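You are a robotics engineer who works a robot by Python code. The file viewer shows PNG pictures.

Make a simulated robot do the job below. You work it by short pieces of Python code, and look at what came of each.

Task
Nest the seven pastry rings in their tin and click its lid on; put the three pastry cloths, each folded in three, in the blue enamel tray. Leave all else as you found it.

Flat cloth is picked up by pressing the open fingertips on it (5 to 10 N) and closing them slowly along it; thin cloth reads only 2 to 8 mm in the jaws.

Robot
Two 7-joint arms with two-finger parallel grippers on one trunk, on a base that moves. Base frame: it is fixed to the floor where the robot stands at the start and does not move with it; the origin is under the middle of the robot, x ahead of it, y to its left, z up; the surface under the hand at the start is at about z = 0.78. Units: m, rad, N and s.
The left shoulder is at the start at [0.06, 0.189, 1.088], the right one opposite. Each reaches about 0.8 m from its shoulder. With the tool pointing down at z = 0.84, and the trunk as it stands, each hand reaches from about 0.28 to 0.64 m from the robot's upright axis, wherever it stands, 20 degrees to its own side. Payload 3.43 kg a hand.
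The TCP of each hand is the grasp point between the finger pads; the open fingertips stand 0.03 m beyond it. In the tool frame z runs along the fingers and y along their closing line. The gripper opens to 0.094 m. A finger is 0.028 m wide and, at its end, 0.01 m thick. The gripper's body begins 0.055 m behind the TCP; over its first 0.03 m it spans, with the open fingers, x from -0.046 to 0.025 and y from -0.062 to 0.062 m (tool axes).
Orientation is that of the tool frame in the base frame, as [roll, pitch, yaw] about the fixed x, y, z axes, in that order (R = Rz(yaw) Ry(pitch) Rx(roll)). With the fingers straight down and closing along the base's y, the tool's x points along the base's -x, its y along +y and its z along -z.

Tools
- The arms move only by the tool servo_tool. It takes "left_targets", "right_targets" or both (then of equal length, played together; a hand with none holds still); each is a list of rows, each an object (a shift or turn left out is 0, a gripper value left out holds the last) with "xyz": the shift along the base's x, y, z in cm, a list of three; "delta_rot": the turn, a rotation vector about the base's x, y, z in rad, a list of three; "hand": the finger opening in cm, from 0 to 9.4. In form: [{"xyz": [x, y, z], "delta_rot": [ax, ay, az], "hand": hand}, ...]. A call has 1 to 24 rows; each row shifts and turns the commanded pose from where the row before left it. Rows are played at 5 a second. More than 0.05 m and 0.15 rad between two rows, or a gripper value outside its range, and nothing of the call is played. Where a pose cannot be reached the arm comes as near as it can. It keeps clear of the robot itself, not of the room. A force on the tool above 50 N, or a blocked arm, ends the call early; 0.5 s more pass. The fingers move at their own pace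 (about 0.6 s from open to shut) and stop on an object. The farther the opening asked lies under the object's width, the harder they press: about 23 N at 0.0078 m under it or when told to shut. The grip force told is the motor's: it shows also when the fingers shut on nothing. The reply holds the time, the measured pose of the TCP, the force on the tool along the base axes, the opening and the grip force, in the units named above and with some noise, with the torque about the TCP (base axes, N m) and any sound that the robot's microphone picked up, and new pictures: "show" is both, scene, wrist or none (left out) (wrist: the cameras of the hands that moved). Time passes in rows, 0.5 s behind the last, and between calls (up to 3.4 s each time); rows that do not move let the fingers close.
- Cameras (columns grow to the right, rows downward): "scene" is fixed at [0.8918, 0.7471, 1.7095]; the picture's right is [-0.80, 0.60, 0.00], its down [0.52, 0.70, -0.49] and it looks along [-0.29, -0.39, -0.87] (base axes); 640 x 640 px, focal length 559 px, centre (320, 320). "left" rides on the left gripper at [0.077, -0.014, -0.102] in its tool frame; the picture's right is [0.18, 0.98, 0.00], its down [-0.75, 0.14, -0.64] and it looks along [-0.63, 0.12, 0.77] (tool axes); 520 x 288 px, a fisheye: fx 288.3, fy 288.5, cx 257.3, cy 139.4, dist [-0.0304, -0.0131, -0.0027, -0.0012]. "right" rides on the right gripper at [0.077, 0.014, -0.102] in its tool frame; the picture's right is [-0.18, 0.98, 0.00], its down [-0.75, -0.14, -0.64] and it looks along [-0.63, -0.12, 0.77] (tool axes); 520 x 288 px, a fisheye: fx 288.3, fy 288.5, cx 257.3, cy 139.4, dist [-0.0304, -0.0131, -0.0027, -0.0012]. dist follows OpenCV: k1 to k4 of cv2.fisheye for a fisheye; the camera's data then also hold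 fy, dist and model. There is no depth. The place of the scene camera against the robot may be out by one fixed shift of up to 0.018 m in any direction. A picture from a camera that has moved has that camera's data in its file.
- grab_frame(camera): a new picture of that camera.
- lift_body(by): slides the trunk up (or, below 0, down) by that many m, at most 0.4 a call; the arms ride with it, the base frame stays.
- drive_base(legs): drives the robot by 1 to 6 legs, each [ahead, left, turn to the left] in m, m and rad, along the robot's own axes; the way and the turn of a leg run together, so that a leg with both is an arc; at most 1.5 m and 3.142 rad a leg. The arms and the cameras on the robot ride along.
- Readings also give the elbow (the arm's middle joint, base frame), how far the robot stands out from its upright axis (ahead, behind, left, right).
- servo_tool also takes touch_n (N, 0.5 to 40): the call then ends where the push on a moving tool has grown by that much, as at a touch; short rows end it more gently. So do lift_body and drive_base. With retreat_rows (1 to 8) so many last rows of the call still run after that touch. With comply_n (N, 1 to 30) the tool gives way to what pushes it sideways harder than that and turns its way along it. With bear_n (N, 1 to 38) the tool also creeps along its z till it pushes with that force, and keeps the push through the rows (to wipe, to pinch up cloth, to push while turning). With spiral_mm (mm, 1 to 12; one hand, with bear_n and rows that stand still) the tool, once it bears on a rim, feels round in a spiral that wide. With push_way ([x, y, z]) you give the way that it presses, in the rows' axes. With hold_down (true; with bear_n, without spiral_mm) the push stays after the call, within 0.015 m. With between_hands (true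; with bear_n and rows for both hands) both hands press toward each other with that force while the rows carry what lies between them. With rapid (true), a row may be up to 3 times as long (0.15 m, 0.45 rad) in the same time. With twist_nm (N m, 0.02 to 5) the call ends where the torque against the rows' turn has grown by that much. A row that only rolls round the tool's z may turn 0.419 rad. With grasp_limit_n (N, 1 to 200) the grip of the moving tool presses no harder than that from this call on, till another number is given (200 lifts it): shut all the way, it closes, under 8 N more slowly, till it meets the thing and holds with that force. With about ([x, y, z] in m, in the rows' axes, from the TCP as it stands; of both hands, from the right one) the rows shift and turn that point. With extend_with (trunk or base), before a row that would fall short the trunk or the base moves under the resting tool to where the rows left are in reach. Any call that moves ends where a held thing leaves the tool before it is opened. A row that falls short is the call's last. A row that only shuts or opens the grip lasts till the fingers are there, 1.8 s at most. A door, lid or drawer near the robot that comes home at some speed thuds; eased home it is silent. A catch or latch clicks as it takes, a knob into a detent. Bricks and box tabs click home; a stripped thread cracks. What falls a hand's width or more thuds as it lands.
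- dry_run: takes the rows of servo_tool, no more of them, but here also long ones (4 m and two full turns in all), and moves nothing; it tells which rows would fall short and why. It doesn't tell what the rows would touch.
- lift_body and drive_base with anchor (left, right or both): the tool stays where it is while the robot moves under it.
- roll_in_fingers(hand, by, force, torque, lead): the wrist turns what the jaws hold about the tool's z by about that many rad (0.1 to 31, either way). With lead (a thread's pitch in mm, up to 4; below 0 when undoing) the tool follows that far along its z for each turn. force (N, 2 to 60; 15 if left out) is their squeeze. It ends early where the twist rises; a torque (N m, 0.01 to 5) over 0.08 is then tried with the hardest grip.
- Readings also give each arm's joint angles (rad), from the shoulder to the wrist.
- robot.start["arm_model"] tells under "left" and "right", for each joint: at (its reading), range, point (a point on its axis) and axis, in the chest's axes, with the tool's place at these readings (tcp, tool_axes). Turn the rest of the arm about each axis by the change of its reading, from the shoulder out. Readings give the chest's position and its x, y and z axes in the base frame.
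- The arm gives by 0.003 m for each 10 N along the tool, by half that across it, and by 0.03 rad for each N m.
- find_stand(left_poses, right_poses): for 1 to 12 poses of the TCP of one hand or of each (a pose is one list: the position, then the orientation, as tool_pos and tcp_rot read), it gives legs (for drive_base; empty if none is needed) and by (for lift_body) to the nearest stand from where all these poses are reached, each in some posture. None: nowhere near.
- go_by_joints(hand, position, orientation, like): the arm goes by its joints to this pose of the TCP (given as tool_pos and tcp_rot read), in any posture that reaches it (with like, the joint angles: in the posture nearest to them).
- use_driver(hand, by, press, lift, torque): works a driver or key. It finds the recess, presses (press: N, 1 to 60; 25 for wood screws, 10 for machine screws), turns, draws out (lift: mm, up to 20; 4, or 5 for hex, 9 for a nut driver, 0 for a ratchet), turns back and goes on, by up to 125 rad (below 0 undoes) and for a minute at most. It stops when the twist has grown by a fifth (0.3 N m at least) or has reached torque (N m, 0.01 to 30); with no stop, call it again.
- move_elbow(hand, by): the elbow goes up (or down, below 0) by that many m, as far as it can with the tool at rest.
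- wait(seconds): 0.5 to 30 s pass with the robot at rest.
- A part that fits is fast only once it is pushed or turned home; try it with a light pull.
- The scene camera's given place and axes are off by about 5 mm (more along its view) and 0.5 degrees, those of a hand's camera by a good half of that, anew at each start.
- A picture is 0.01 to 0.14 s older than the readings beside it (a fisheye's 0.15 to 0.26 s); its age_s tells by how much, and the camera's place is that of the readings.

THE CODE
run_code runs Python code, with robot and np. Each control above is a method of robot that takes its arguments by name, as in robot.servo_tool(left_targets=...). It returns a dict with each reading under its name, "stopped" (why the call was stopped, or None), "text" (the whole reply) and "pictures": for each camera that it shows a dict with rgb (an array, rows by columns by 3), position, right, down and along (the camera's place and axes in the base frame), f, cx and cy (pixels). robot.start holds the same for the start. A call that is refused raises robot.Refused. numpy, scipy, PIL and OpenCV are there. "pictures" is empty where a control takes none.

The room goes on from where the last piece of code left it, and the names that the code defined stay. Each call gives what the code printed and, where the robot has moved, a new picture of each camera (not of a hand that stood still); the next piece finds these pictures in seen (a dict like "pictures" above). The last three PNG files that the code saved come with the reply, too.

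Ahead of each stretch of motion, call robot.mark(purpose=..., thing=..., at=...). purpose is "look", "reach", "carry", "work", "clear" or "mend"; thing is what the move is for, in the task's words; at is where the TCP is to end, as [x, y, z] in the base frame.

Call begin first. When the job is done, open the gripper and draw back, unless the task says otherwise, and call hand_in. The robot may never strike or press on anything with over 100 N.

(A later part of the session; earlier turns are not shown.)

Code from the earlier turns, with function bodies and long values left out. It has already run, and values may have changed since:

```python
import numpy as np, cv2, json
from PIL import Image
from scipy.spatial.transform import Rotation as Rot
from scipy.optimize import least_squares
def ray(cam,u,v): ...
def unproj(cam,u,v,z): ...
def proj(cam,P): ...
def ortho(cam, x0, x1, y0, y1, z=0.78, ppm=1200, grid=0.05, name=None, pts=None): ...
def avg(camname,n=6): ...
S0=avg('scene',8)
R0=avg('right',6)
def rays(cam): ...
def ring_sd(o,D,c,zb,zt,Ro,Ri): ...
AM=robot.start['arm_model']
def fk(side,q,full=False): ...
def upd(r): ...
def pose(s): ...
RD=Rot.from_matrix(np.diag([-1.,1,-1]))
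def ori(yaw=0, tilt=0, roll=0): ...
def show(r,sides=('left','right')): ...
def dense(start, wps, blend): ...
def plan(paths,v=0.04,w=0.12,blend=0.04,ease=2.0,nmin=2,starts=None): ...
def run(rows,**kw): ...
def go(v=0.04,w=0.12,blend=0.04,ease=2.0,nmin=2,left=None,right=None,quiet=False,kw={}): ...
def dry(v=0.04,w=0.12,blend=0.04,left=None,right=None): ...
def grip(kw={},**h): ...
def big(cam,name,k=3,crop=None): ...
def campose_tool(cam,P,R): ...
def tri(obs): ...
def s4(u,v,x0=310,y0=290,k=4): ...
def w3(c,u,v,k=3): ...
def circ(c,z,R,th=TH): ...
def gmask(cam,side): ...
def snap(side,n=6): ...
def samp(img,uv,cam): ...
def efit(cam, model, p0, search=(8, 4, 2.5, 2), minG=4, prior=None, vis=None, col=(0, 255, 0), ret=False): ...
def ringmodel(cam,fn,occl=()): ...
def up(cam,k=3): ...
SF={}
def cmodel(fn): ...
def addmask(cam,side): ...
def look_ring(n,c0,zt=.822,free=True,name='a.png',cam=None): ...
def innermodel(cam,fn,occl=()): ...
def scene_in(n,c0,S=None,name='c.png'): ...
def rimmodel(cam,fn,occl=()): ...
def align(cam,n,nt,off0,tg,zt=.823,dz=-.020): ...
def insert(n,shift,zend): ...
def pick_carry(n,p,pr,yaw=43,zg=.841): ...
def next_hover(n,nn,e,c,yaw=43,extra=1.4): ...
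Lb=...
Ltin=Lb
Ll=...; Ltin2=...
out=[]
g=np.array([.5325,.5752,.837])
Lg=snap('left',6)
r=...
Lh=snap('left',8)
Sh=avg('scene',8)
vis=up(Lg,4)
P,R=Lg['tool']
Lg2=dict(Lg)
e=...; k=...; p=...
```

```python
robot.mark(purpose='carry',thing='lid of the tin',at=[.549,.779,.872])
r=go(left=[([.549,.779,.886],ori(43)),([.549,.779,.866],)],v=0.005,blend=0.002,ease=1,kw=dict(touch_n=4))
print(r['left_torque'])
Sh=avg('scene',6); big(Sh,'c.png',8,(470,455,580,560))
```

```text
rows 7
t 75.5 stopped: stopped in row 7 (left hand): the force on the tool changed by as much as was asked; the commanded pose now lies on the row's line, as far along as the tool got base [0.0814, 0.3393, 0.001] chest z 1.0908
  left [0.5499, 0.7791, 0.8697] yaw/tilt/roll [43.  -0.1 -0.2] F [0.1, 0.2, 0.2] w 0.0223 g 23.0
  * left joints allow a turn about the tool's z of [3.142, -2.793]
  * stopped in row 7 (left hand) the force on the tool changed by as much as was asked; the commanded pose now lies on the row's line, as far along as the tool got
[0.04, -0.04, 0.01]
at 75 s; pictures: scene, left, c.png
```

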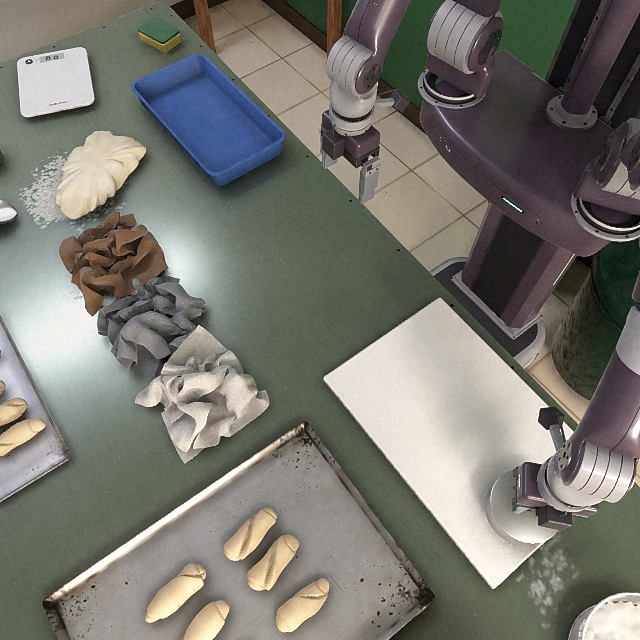

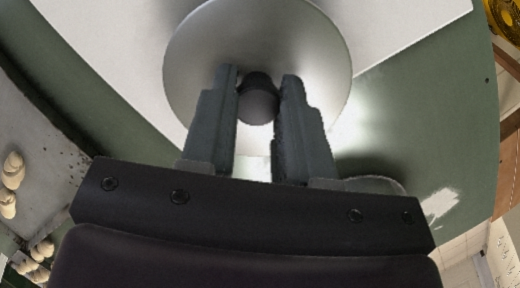

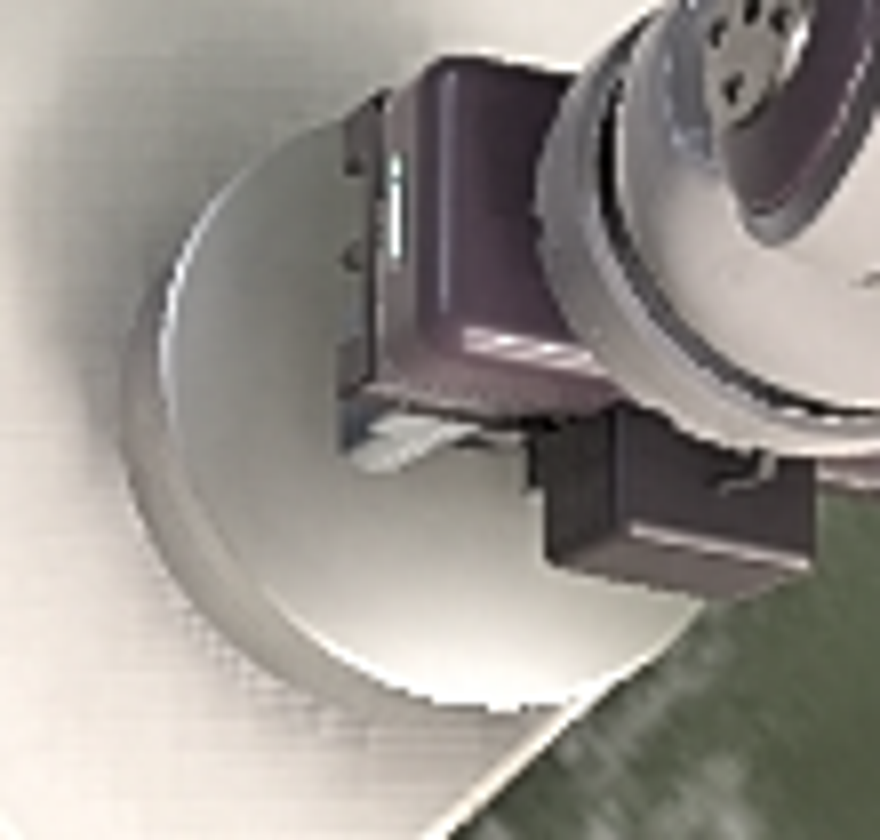

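```python
robot.mark(purpose='work',thing='lid of the tin',at=[.5499,.7791,.866])
r=upd(robot.servo_tool(left_targets=[{} for _ in range(6)],bear_n=25)); print(r['text'])
Lp=snap('left',4); big(Lp,'a.png',2)
```

```text
clock: 76.8
left_tool_pos: [0.5495, 0.7792, 0.8655]
left_tcp_rot: [-3.14, 0.01, -2.391]
left_ft_force: [-0.5, 0.5, 23.1]
left_mean force: [-0.14, 0.74, 15.74]
left_torque: [-0.01, 0.13, 0.0]
left_width: 0.0223
left_grasp_force: 23.4
left_joint angles: [0.55, 0.812, 0.239, 1.365, 0.002, 0.716, 0.199]
left_elbow: [0.3729, 0.671, 1.2501]
right_tool_pos: [0.4286, 0.198, 0.9778]
right_tcp_rot: [3.134, -0.002, -3.141]
right_ft_force: [-0.1, 0.6, 0.4]
right_mean force: [-0.23, 0.64, 0.17]
right_torque: [-0.07, -0.02, 0.0]
right_width: 0.0939
right_grasp_force: 0.0
right_joint angles: [-0.157, 0.007, 0.435, 2.061, 0.01, 0.641, 0.15]
right_elbow: [0.2419, 0.1681, 1.379]
left joints allow a turn about the tool's z of: [3.142, -2.793]
trunk travel left (down, up): [-0.663, 0.327]
robot x, y, heading: [0.0813, 0.3393, 0.001]
stands out: [0.52, 0.23, 0.5, 0.26]
chest position: [0.0826, 0.3396, 1.091]
chest axes: [[1.0, 0.0015, 0.0004], [-0.0015, 1.0, 0.0009], [-0.0004, -0.0009, 1.0]]
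heard: snap
at 77 s; pictures: scene, left, a.png
```

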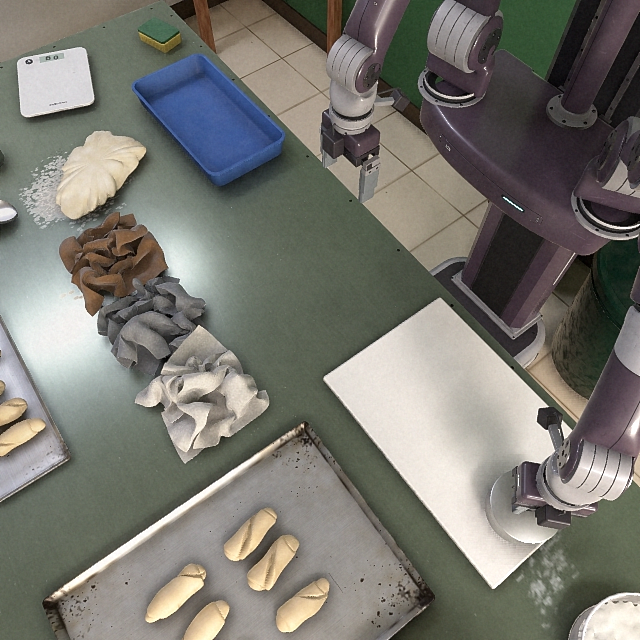

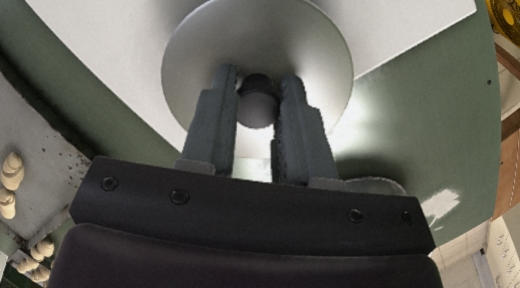

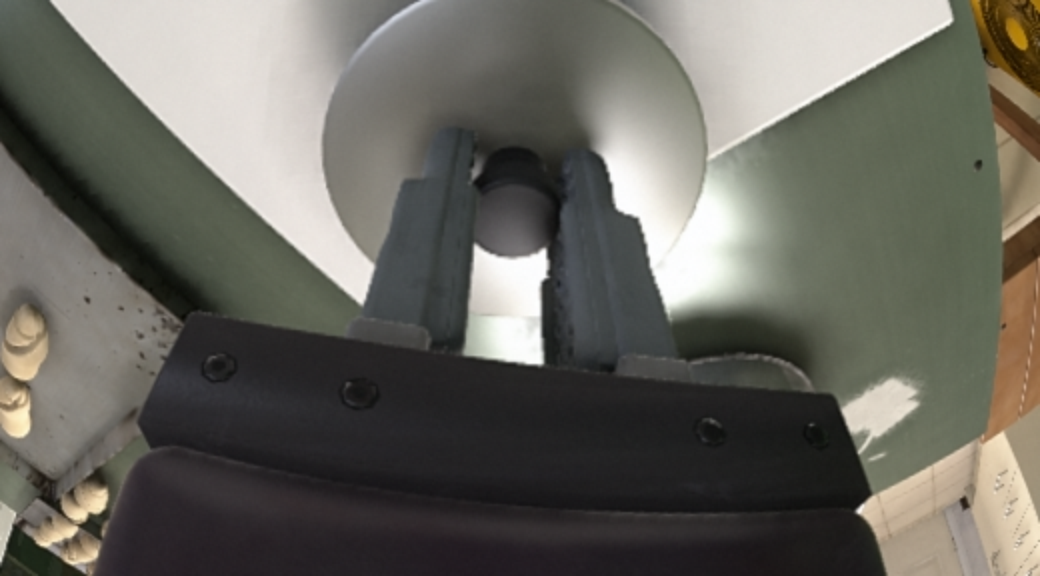

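```python
robot.mark(purpose='work',thing='lid of the tin',at=[.5495,.7792,.877])
r=upd(robot.servo_tool(left_targets=[{'xyz':[0,0,.5]},{'xyz':[0,0,.6]},{'xyz':[0,0,.5]},{},{},{}])); show(r,('left',))
Sh2=avg('scene',6)
Image.fromarray(np.hstack([up(x,7)[455*7:560*7,470*7:580*7] for x in (Sh,Sh2)])).save('c.png')
```

```text
t 78.1 stopped: None base [0.0814, 0.3392, 0.001] chest z 1.0909
  left [0.5494, 0.7792, 0.8697] yaw/tilt/roll [43.   0.1 -0.1] F [0.2, 0.1, -2.2] w 0.0223 g 23.2
  * left_mean force [0.07, -0.18, -2.29]
  * right_mean force [-0.13, 0.07, 0.24]
  * left joints allow a turn about the tool's z of [3.142, -2.793]
at 78 s; pictures: scene, left, c.png
```

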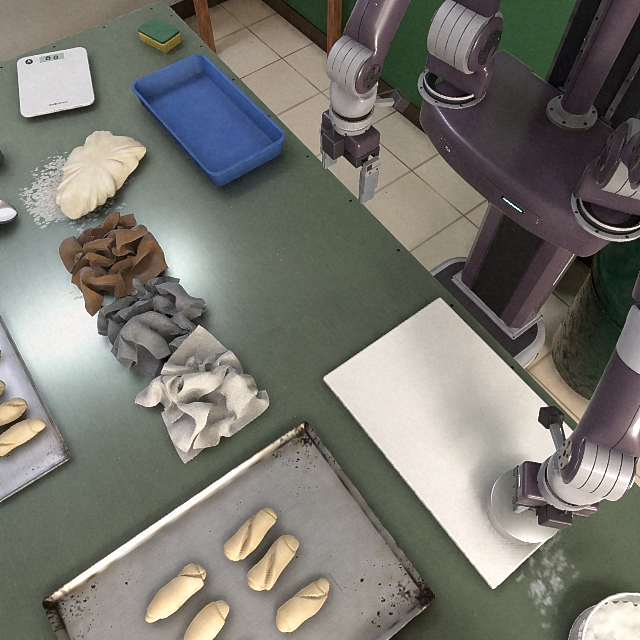

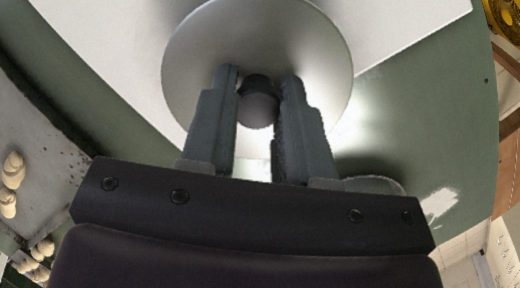

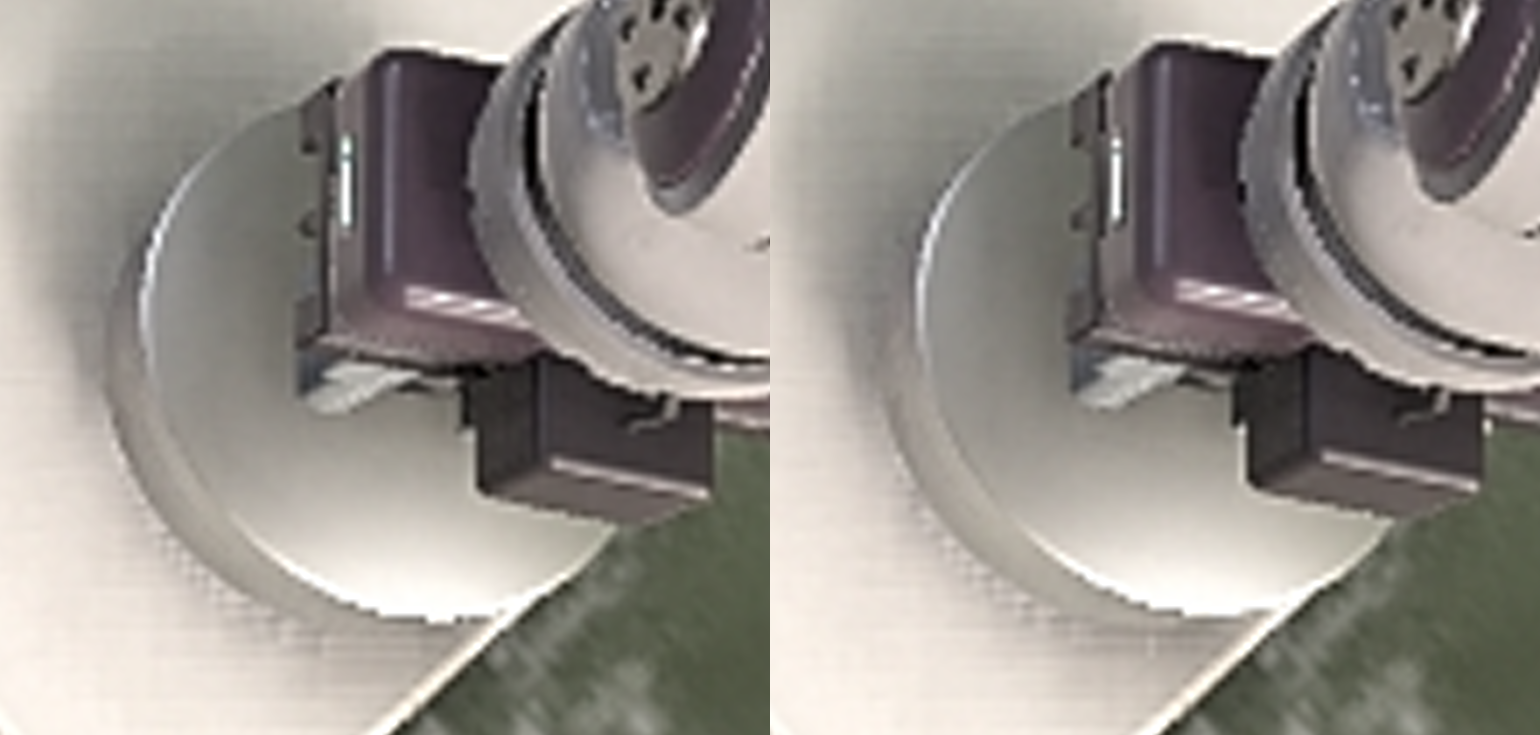

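```python
robot.mark(purpose='clear',thing='lid of the tin',at=[.5495,.7792,.8665])
r=upd(robot.servo_tool(left_targets=[{'xyz':[0,0,-.25]},{'xyz':[0,0,-.25]},{'xyz':[0,0,-.2]}],touch_n=2.5)); show(r,('left',))
r=grip(left=4.0)
def ik(side,P,R,base,chestz=1.088,q0=None):
    m=AM[side]; lo,hi=np.array(m['range']).T; lo=lo+.03; hi=hi-.03
    Pc=np.array(P)-[base[0]+.002,base[1]+.002,chestz]; Rm=R.as_matrix()
    def res(q):
        p,T=fk(side,q); return np.r_[p-Pc,.2*Rot.from_matrix(T@Rm.T).as_rotvec()]
    if q0 is None:
        sg=1 if side=='left' else -1
        a=np.arctan2(Pc[1]-sg*.189,Pc[0]-.06); yw=(R*RD.inv()).as_euler('ZYX')[0]
        q0=[sg*a,.8,.25,1.3,0,.7,(yw-a)*sg]
    f=least_squares(res,np.clip(q0,lo+1e-3,hi-1e-3),bounds=(lo,hi),max_nfev=60); return np.linalg.norm(f.fun),f.x
for cz in (1.09,1.14,1.19,1.24):
    for tilt in (0,10,20,30):
        xs=[x for x in np.arange(.60,.82,.01) if ik('left',[x,.12,.812+.005*(tilt>15)],ori(0,tilt),(0,0),cz)[0]<.001]
        print(cz,tilt,round(max(xs),2) if xs else None,end=' | ')
    print()
# tray: rim corners in the scene picture and in the right hand's first picture
Sc=dict(S0); Sc['position']=np.array(S0['position'])+[.008,-.012,-.003]
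for n,a,b in [('near-left',(712,335),(415,935-720)),('near-right',(497,135),(0,1075-720)),('far-right',(330,215),(135,1250-720))]:
    print(n,tri([(Sc,a[0]/2.5,a[1]/2.5),(R0,b[0]/2.5-.5,b[1]/2.5-.5)]))
big(S0,'a.png',8,(120,45,295,195))
```

```text
t 79.4 stopped: stopped in row 3 (left hand): the force on the tool changed by as much as was asked; the commanded pose now lies on the row's line, as far along as the tool got base [0.0813, 0.3393, 0.001] chest z 1.0909
  left [0.5493, 0.7793, 0.8656] yaw/tilt/roll [43.   0.2 -0.1] F [-0.6, -0.1, 0.7] w 0.0223 g 23.0
  * left joints allow a turn about the tool's z of [3.142, -2.793]
  * stopped in row 3 (left hand) the force on the tool changed by as much as was asked; the commanded pose now lies on the row's line, as far along as the tool got
t 80.1 stopped: None base [0.0814, 0.3393, 0.001] chest z 1.091
  left [0.5488, 0.7788, 0.8657] yaw/tilt/roll [43.   0.1 -0.1] F [0.5, -0.4, 0.4] w 0.0403 g 0.1
  * left_mean force [0.06, -0.05, 0.6]
  * right_mean force [-0.06, 0.1, 0.19]
  * left joints allow a turn about the tool's z of [3.142, -2.793]
1.09 0 0.61 | 1.09 10 0.67 | 1.09 20 0.71 | 1.09 30 0.74 | 
1.14 0 0.61 | 1.14 10 0.67 | 1.14 20 0.7 | 1.14 30 0.73 | 
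1.19 0 0.61 | 1.19 10 0.66 | 1.19 20 0.69 | 1.19 30 0.72 | 
1.24 0 0.6 | 1.24 10 0.64 | 1.24 20 0.67 | 1.24 30 0.7 | 
near-left (array([ 0.38536398, -0.07476049,  0.83446028]), [6.9, 6.9])
near-right (array([ 0.39567433, -0.43709488,  0.82677241]), [6.3, 6.3])
far-right (array([ 0.58141507, -0.43030447,  0.82737519]), [4.8, 4.8])
at 80 s; pictures: scene, left, a.png
```

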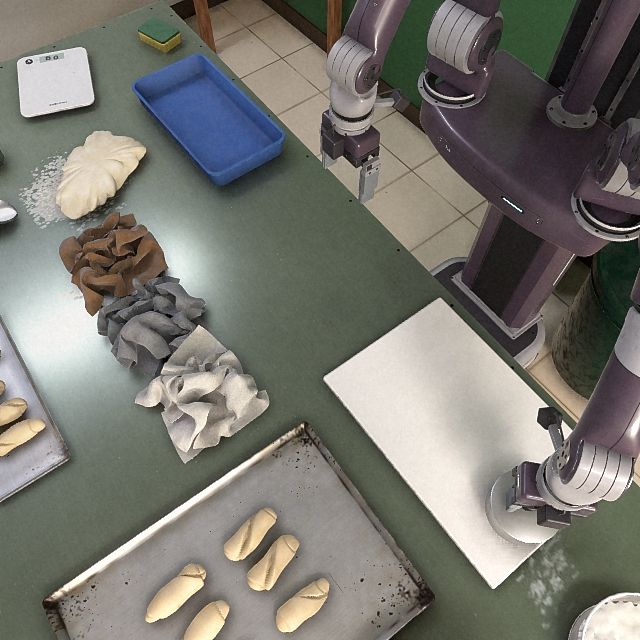

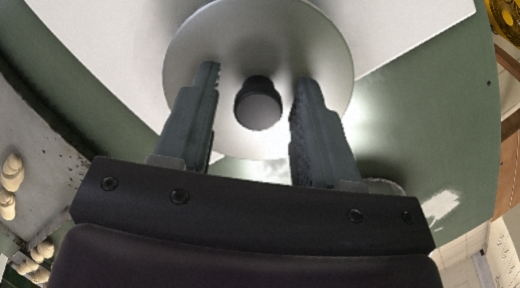

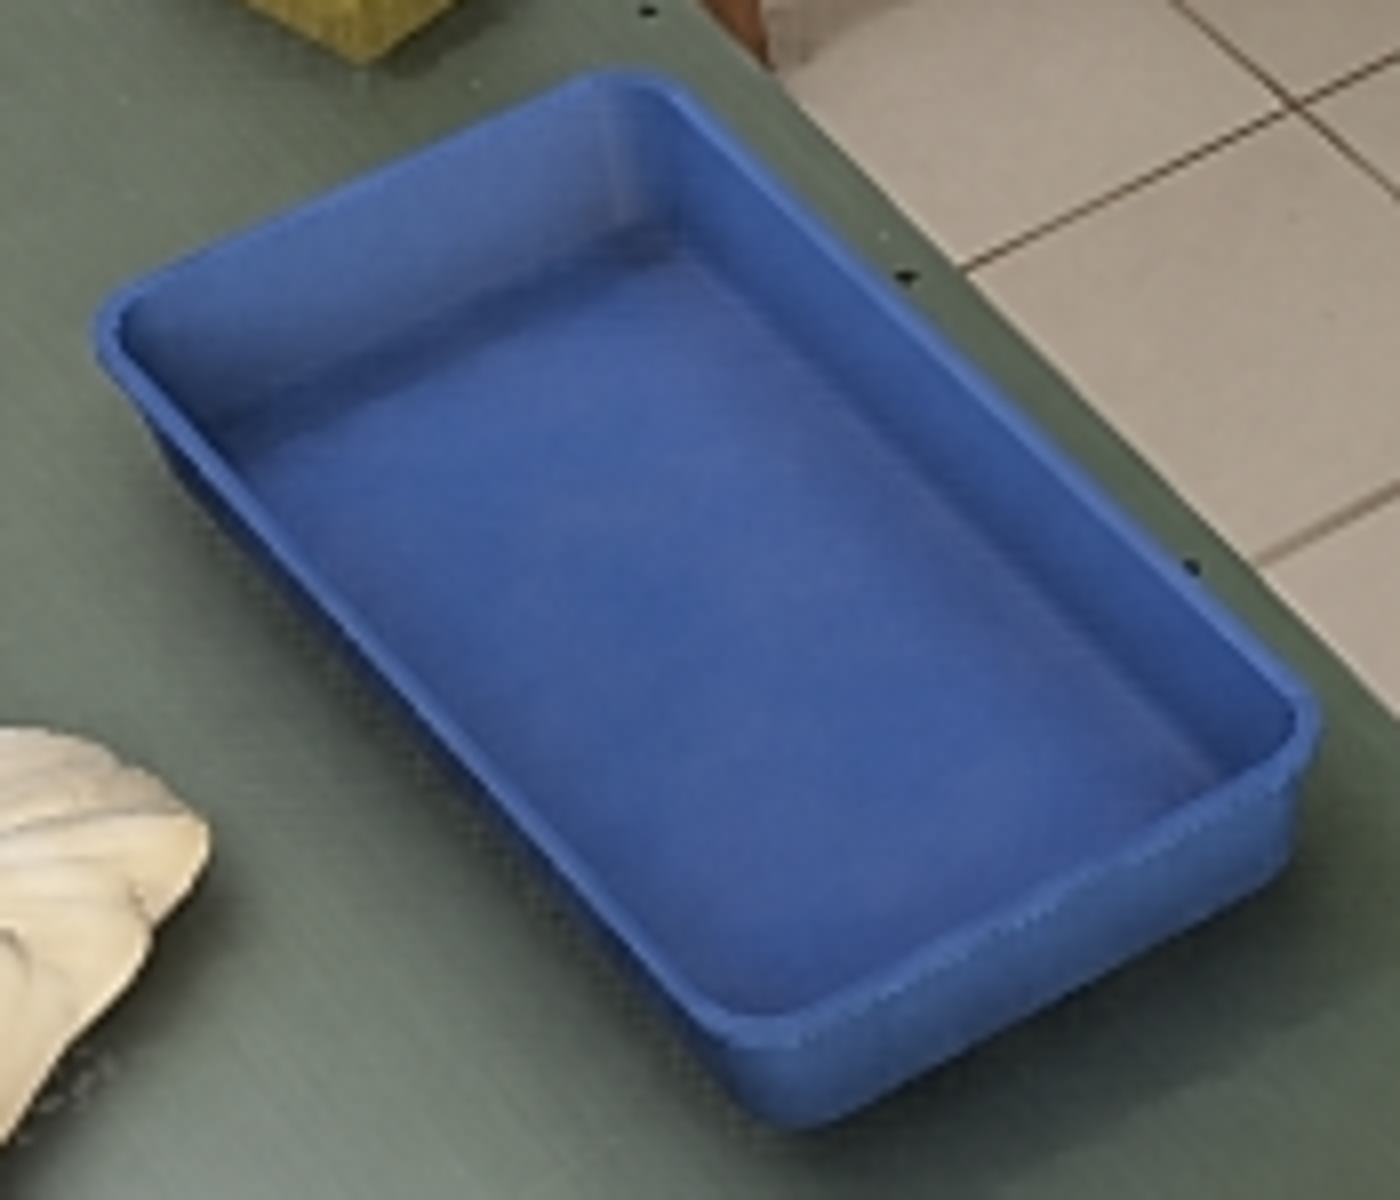

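```python
P,R=pose('left')
robot.mark(purpose='clear',thing='lid of the tin',at=[P[0],P[1],.92])
pl=[([P[0],P[1],.935],ori(43),4.0),([.655,.39,.925],ori(0,8),5.0)]
pr_=[(None,),([.655,.17,.925],ori(0,8),5.0)]
robot.mark(purpose='reach',thing='white pastry cloth',at=[.655,.39,.925])
r=go(left=pl,right=pr_,blend=0.04)
La=snap('left',8); Ra=snap('right',8); Sa=avg('scene',8)
big(La,'a.png'); big(Ra,'b.png'); big(Sa,'c.png',8,(110,300,290,480))
```

```text
rows 14
t 83.9 stopped: None base [0.0814, 0.3393, 0.001] chest z 1.0911
  left [0.6552, 0.3911, 0.9257] yaw/tilt/roll [0.  7.9 0.2] F [0.1, -0.4, 0.2] w 0.0493 g 0.2
  right [0.6551, 0.1689, 0.9246] yaw/tilt/roll [0.  7.7 0. ] F [-0.5, 0.4, 0.4] w 0.0508 g 0.1
  * left joints allow a turn about the tool's z of [3.316, -2.618]
  * right joints allow a turn about the tool's z of [2.967, -2.967]
at 84 s; pictures: scene, right, left, a.png, b.png, c.png
```

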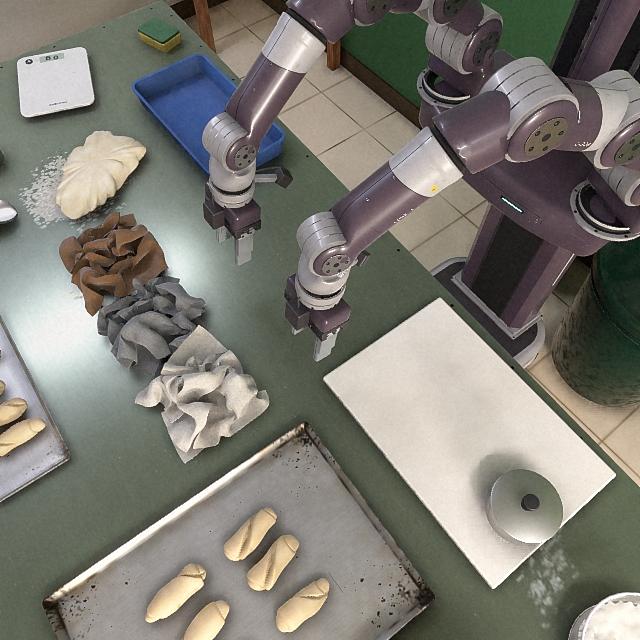

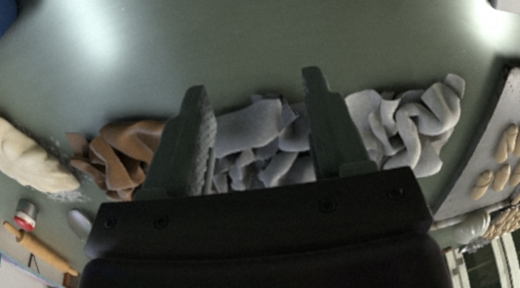

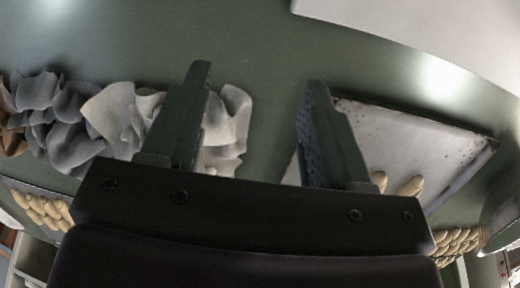

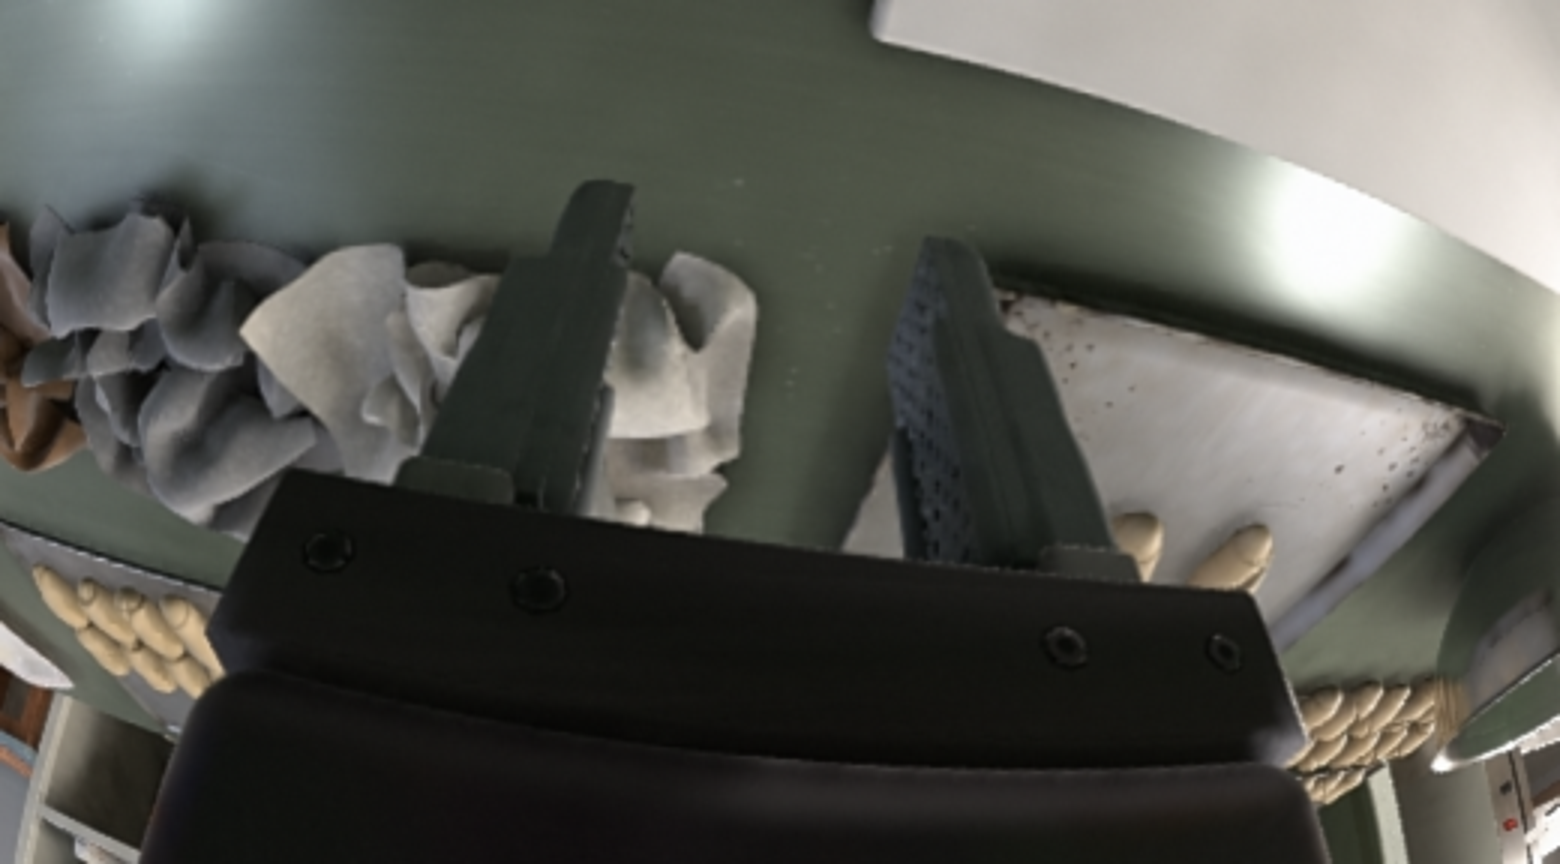

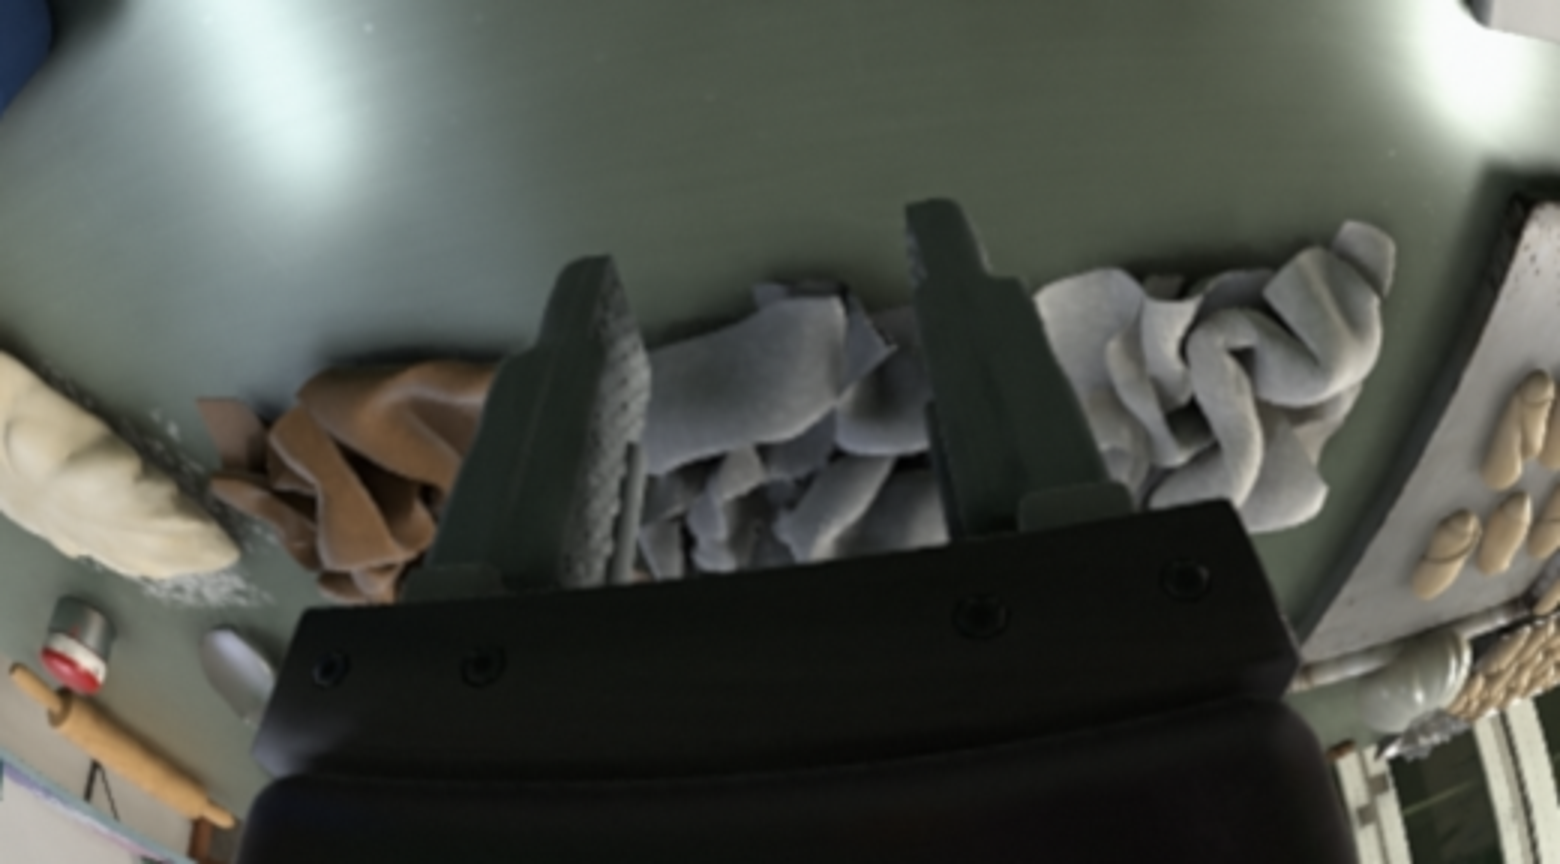

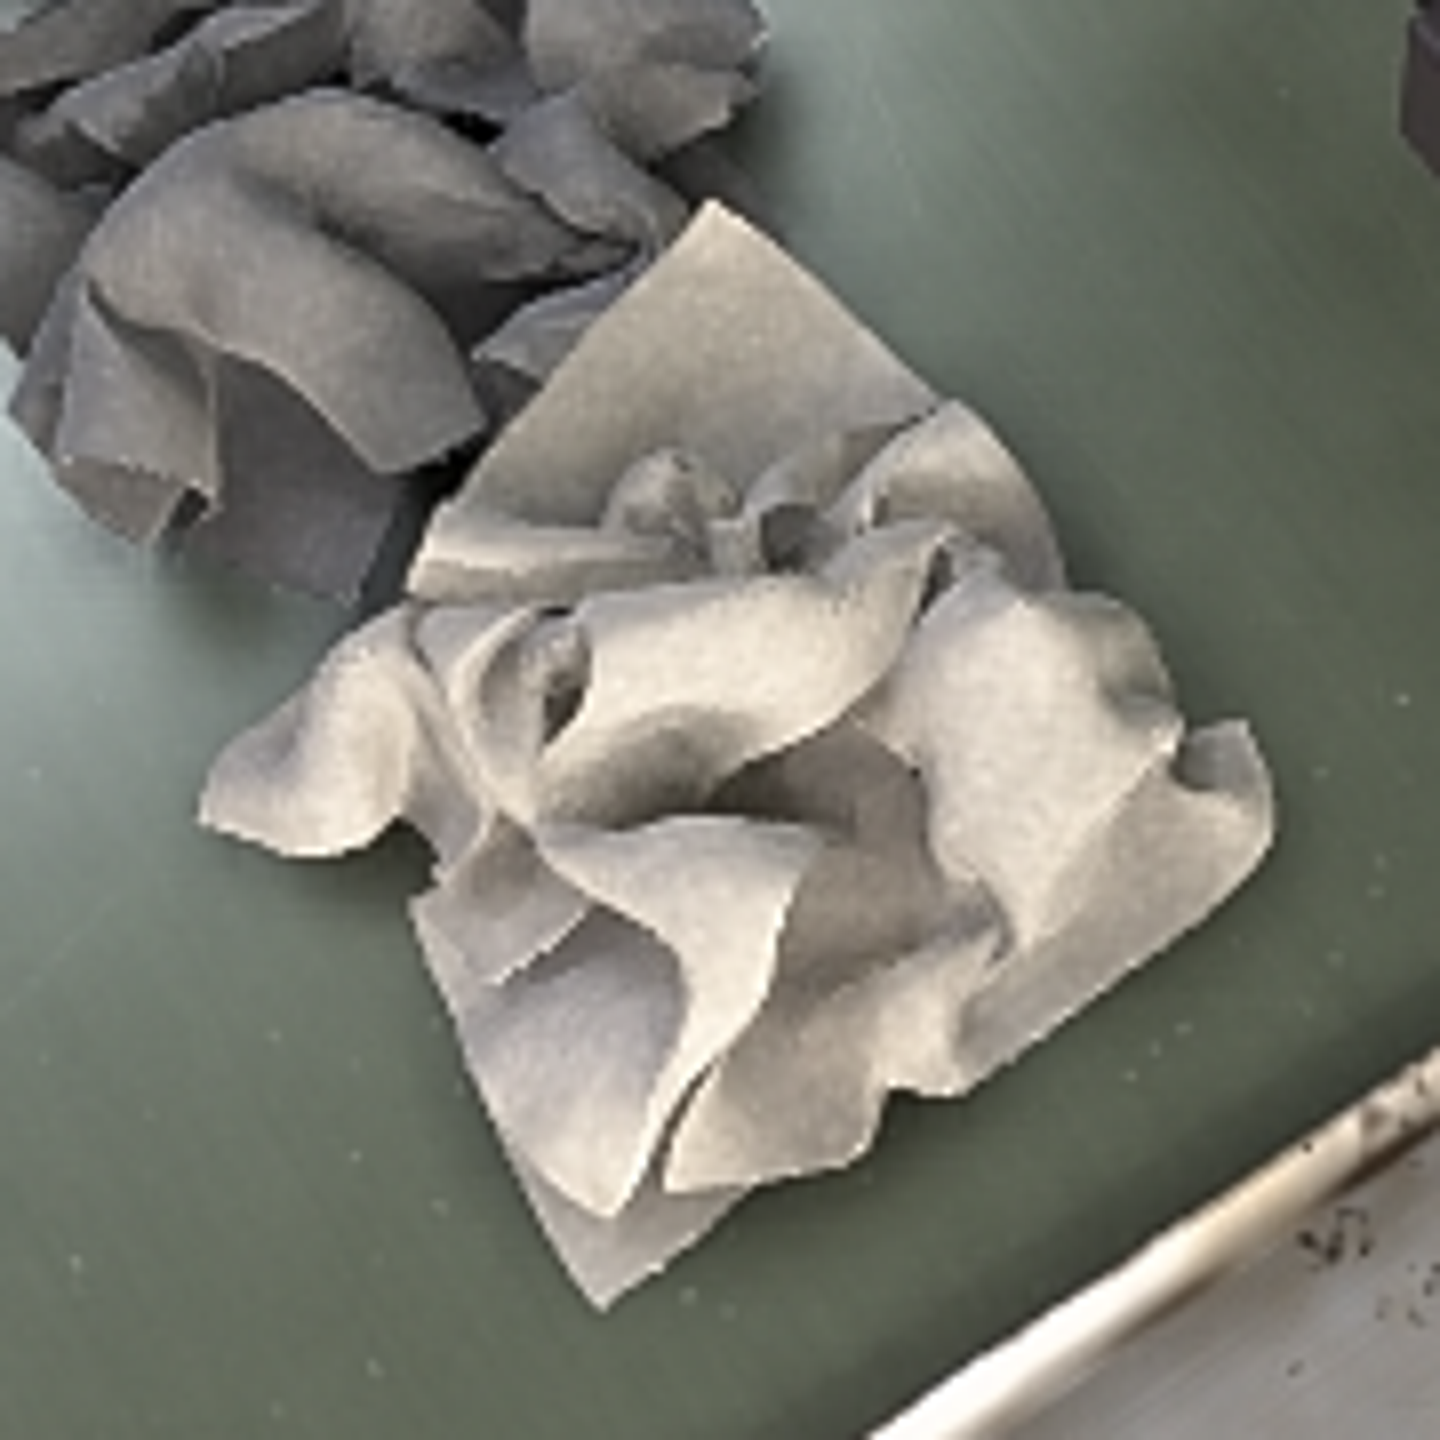

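```python
big(Sa,'a.png',12,(215,215,275,280)); big(Sa,'b.png',12,(280,305,345,375)); big(S0,'c.png',12,(290,70,365,135))
def fcorners(P,R,w): return {(sx,sy,o):P+R.apply([sx*.014,sy*(w/2+o*.009),.03]) for sx in(-1,1) for sy in(-1,1) for o in(0,1)}
for nm,(P,R),w,(x0,y0) in (('right',Ra['tool'],Ra['w'],(215,215)),('left',La['tool'],La['w'],(280,305)),('right0',(np.array(robot.start['right_tool_pos']),Rot.from_euler('xyz',robot.start['right_tcp_rot'])),.0939,(290,70))):
    print(nm,{k:((proj(Sc,v)-[x0,y0])*12).round().tolist() for k,v in fcorners(P,R,w).items() if k[2]==1 or k[0]==-1})
```

```text
right {(-1, -1, 0): [112.0, 373.0], (-1, -1, 1): [80.0, 334.0], (-1, 1, 0): [295.0, 596.0], (-1, 1, 1): [329.0, 636.0], (1, -1, 1): [239.0, 261.0], (1, 1, 1): [489.0, 558.0]}
left {(-1, -1, 0): [195.0, 343.0], (-1, -1, 1): [157.0, 296.0], (-1, 1, 0): [410.0, 603.0], (-1, 1, 1): [450.0, 651.0], (1, -1, 1): [321.0, 204.0], (1, 1, 1): [615.0, 552.0]}
right0 {(-1, -1, 0): [263.0, 408.0], (-1, -1, 1): [231.0, 379.0], (-1, 1, 0): [607.0, 725.0], (-1, 1, 1): [642.0, 756.0], (1, -1, 1): [365.0, 311.0], (1, 1, 1): [779.0, 683.0]}
at 84 s; pictures: a.png, b.png, c.png
```

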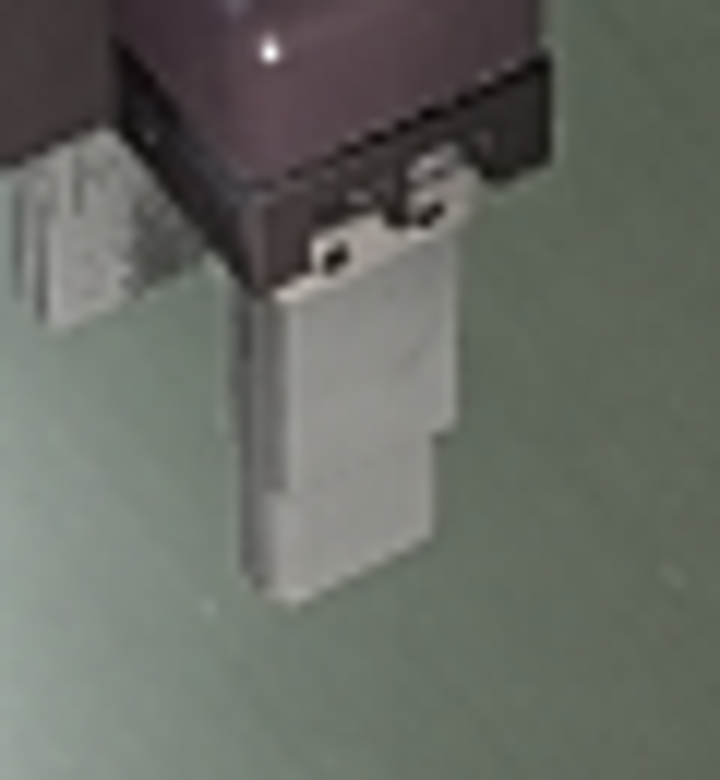

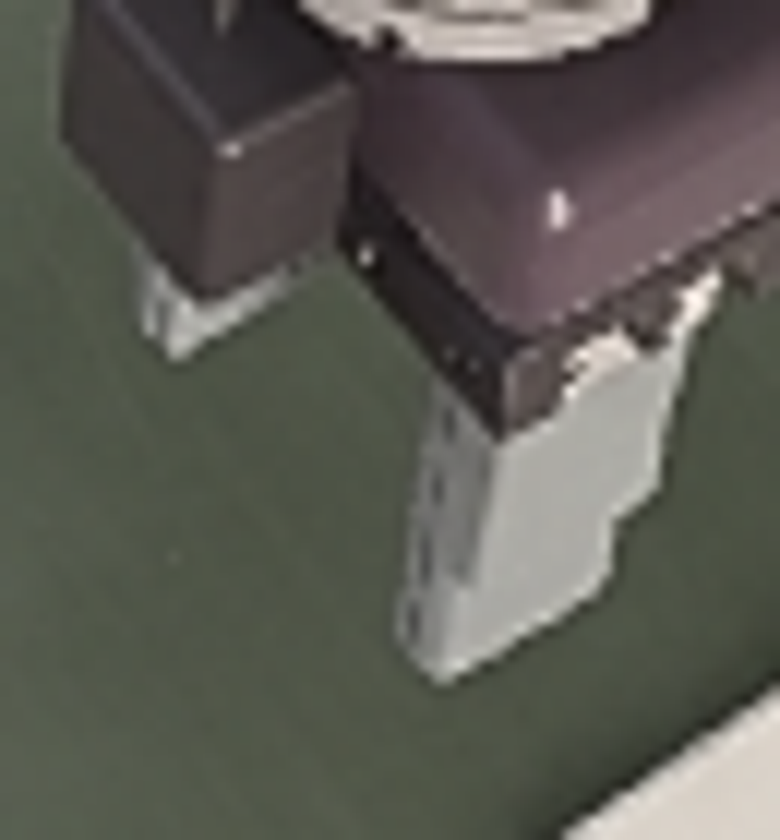

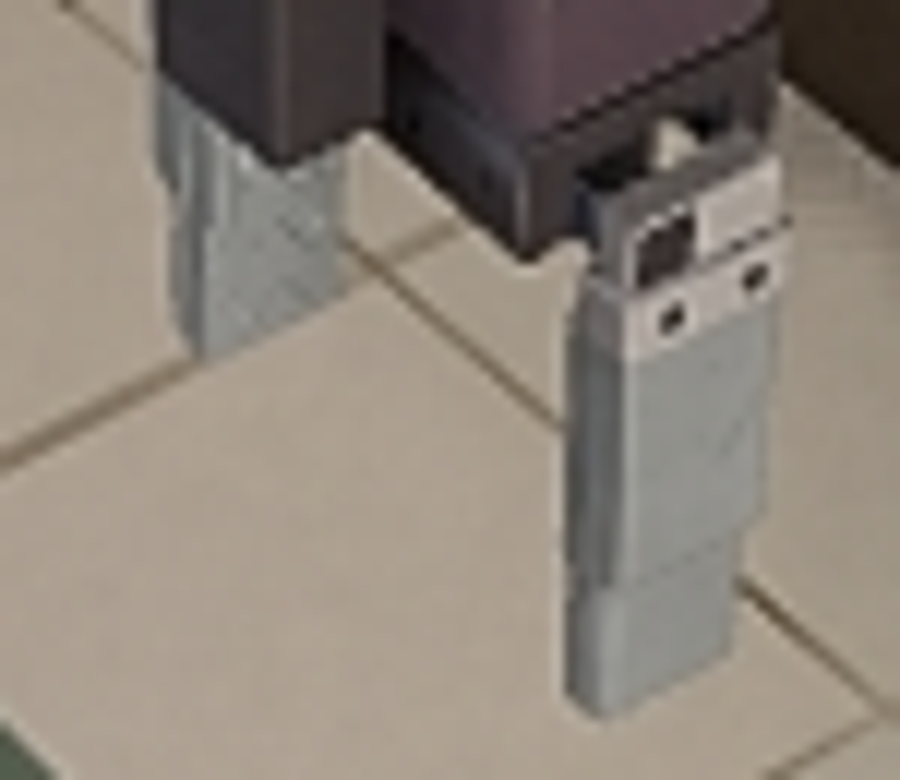

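```python
CAL=[]
for n,t in {'red':(598.7,470.8,822),'orange':(434.7,612.5,822),'yellow':(439.2,699.5,822),'green':(433.2,786.2,822),'blue':(531.8,691.3,822),'purple':(591.7,682.8,822),'pink':(634.2,732.5,822)}.items():
    CAL.append((np.array(t)/1000,proj(S0,[*SF[n][:2],.825]),'left'))
fr=fcorners(*Ra['tool'],Ra['w']); fl=fcorners(*La['tool'],La['w']); f0=fcorners(np.array(robot.start['right_tool_pos']),Rot.from_euler('xyz',robot.start['right_tcp_rot']),.0939)
for f_,o,s,a,b in((fr,(215,215),'right',(55,330),(245,575)),(fl,(280,305),'left',(173,363),(398,640)),(f0,(290,70),'right',(205,365),(568,692))):
    CAL+= [(f_[(-1,-1,0)],np.array(o)+np.array(a)/12,s),(f_[(-1,1,0)],np.array(o)+np.array(b)/12,s)]
def mod(cam,p):
    c=dict(cam); c['position']=np.array(S0['position'])+p[:3]; R=Rot.from_rotvec(p[3:6])
    for k in('right','down','along'): c[k]=R.apply(S0[k])
    return c
def res(p):
    c=mod(S0,p); return np.r_[np.concatenate([(proj(c,X+(p[6:9] if s=='right' else 0))-uv)/1.0 for X,uv,s in CAL]),p[:3]/.012,p[3:6]/.008,p[6:9]/.003]
f=least_squares(res,np.zeros(9),x_scale=.001); PC=f.x; print((PC*1000).round(1),f.fun[:-9].round(1))
def scene(n=6): return mod(avg('scene',n),PC)
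Sa=mod(Sa,PC); Sc=mod(S0,PC)
def s8(u,v): return (Sa,110+u/8,300+v/8)
for n,o in {'right corner':[s8(712,200),w3(La,240,333)],'left corner':[s8(1245,720),w3(La,678,252),w3(Ra,1345,222)],'bend':[s8(1275,825),w3(La,755,295)],'peak':[s8(1175,750),w3(La,700,350)],'fold':[s8(950,400),w3(La,407,285)],'board':[(Sc,310+53/4,290+353/4),w3(La,875,40)]}.items(): print(n,tri(o))
big(La,'a.png',8,(60,50,270,190)); big(Ra,'b.png',8,(330,55,490,190))
```

```text
[  3.4 -16.3 -16.8  -4.8  -0.6  -7.9  -0.6  -4.6   2.2] [-0.5  0.5  0.6  0.3 -0.2  0.1 -0.2  0.1  0.1 -0.  -0.1 -0.1 -0.6 -0.1
  0.2  1.9  0.   0.1  0.4 -0.2  0.  -1.4  0.6 -0.  -0.4 -1.1]
right corner (array([0.77595741, 0.21073944, 0.81674363]), [1.9, 1.9])
left corner (array([0.74467508, 0.37217969, 0.78499837]), [1.4, 3.4, 2.8])
bend (array([0.75421606, 0.39795778, 0.78603171]), [1.6, 1.6])
peak (array([0.76447865, 0.38058971, 0.80735328]), [3.0, 3.0])
fold (array([0.75769244, 0.27755217, 0.80113567]), [1.9, 1.9])
board (array([0.65300082, 0.41593688, 0.7868821 ]), [0.0, 0.0])
at 84 s; pictures: a.png, b.png
```

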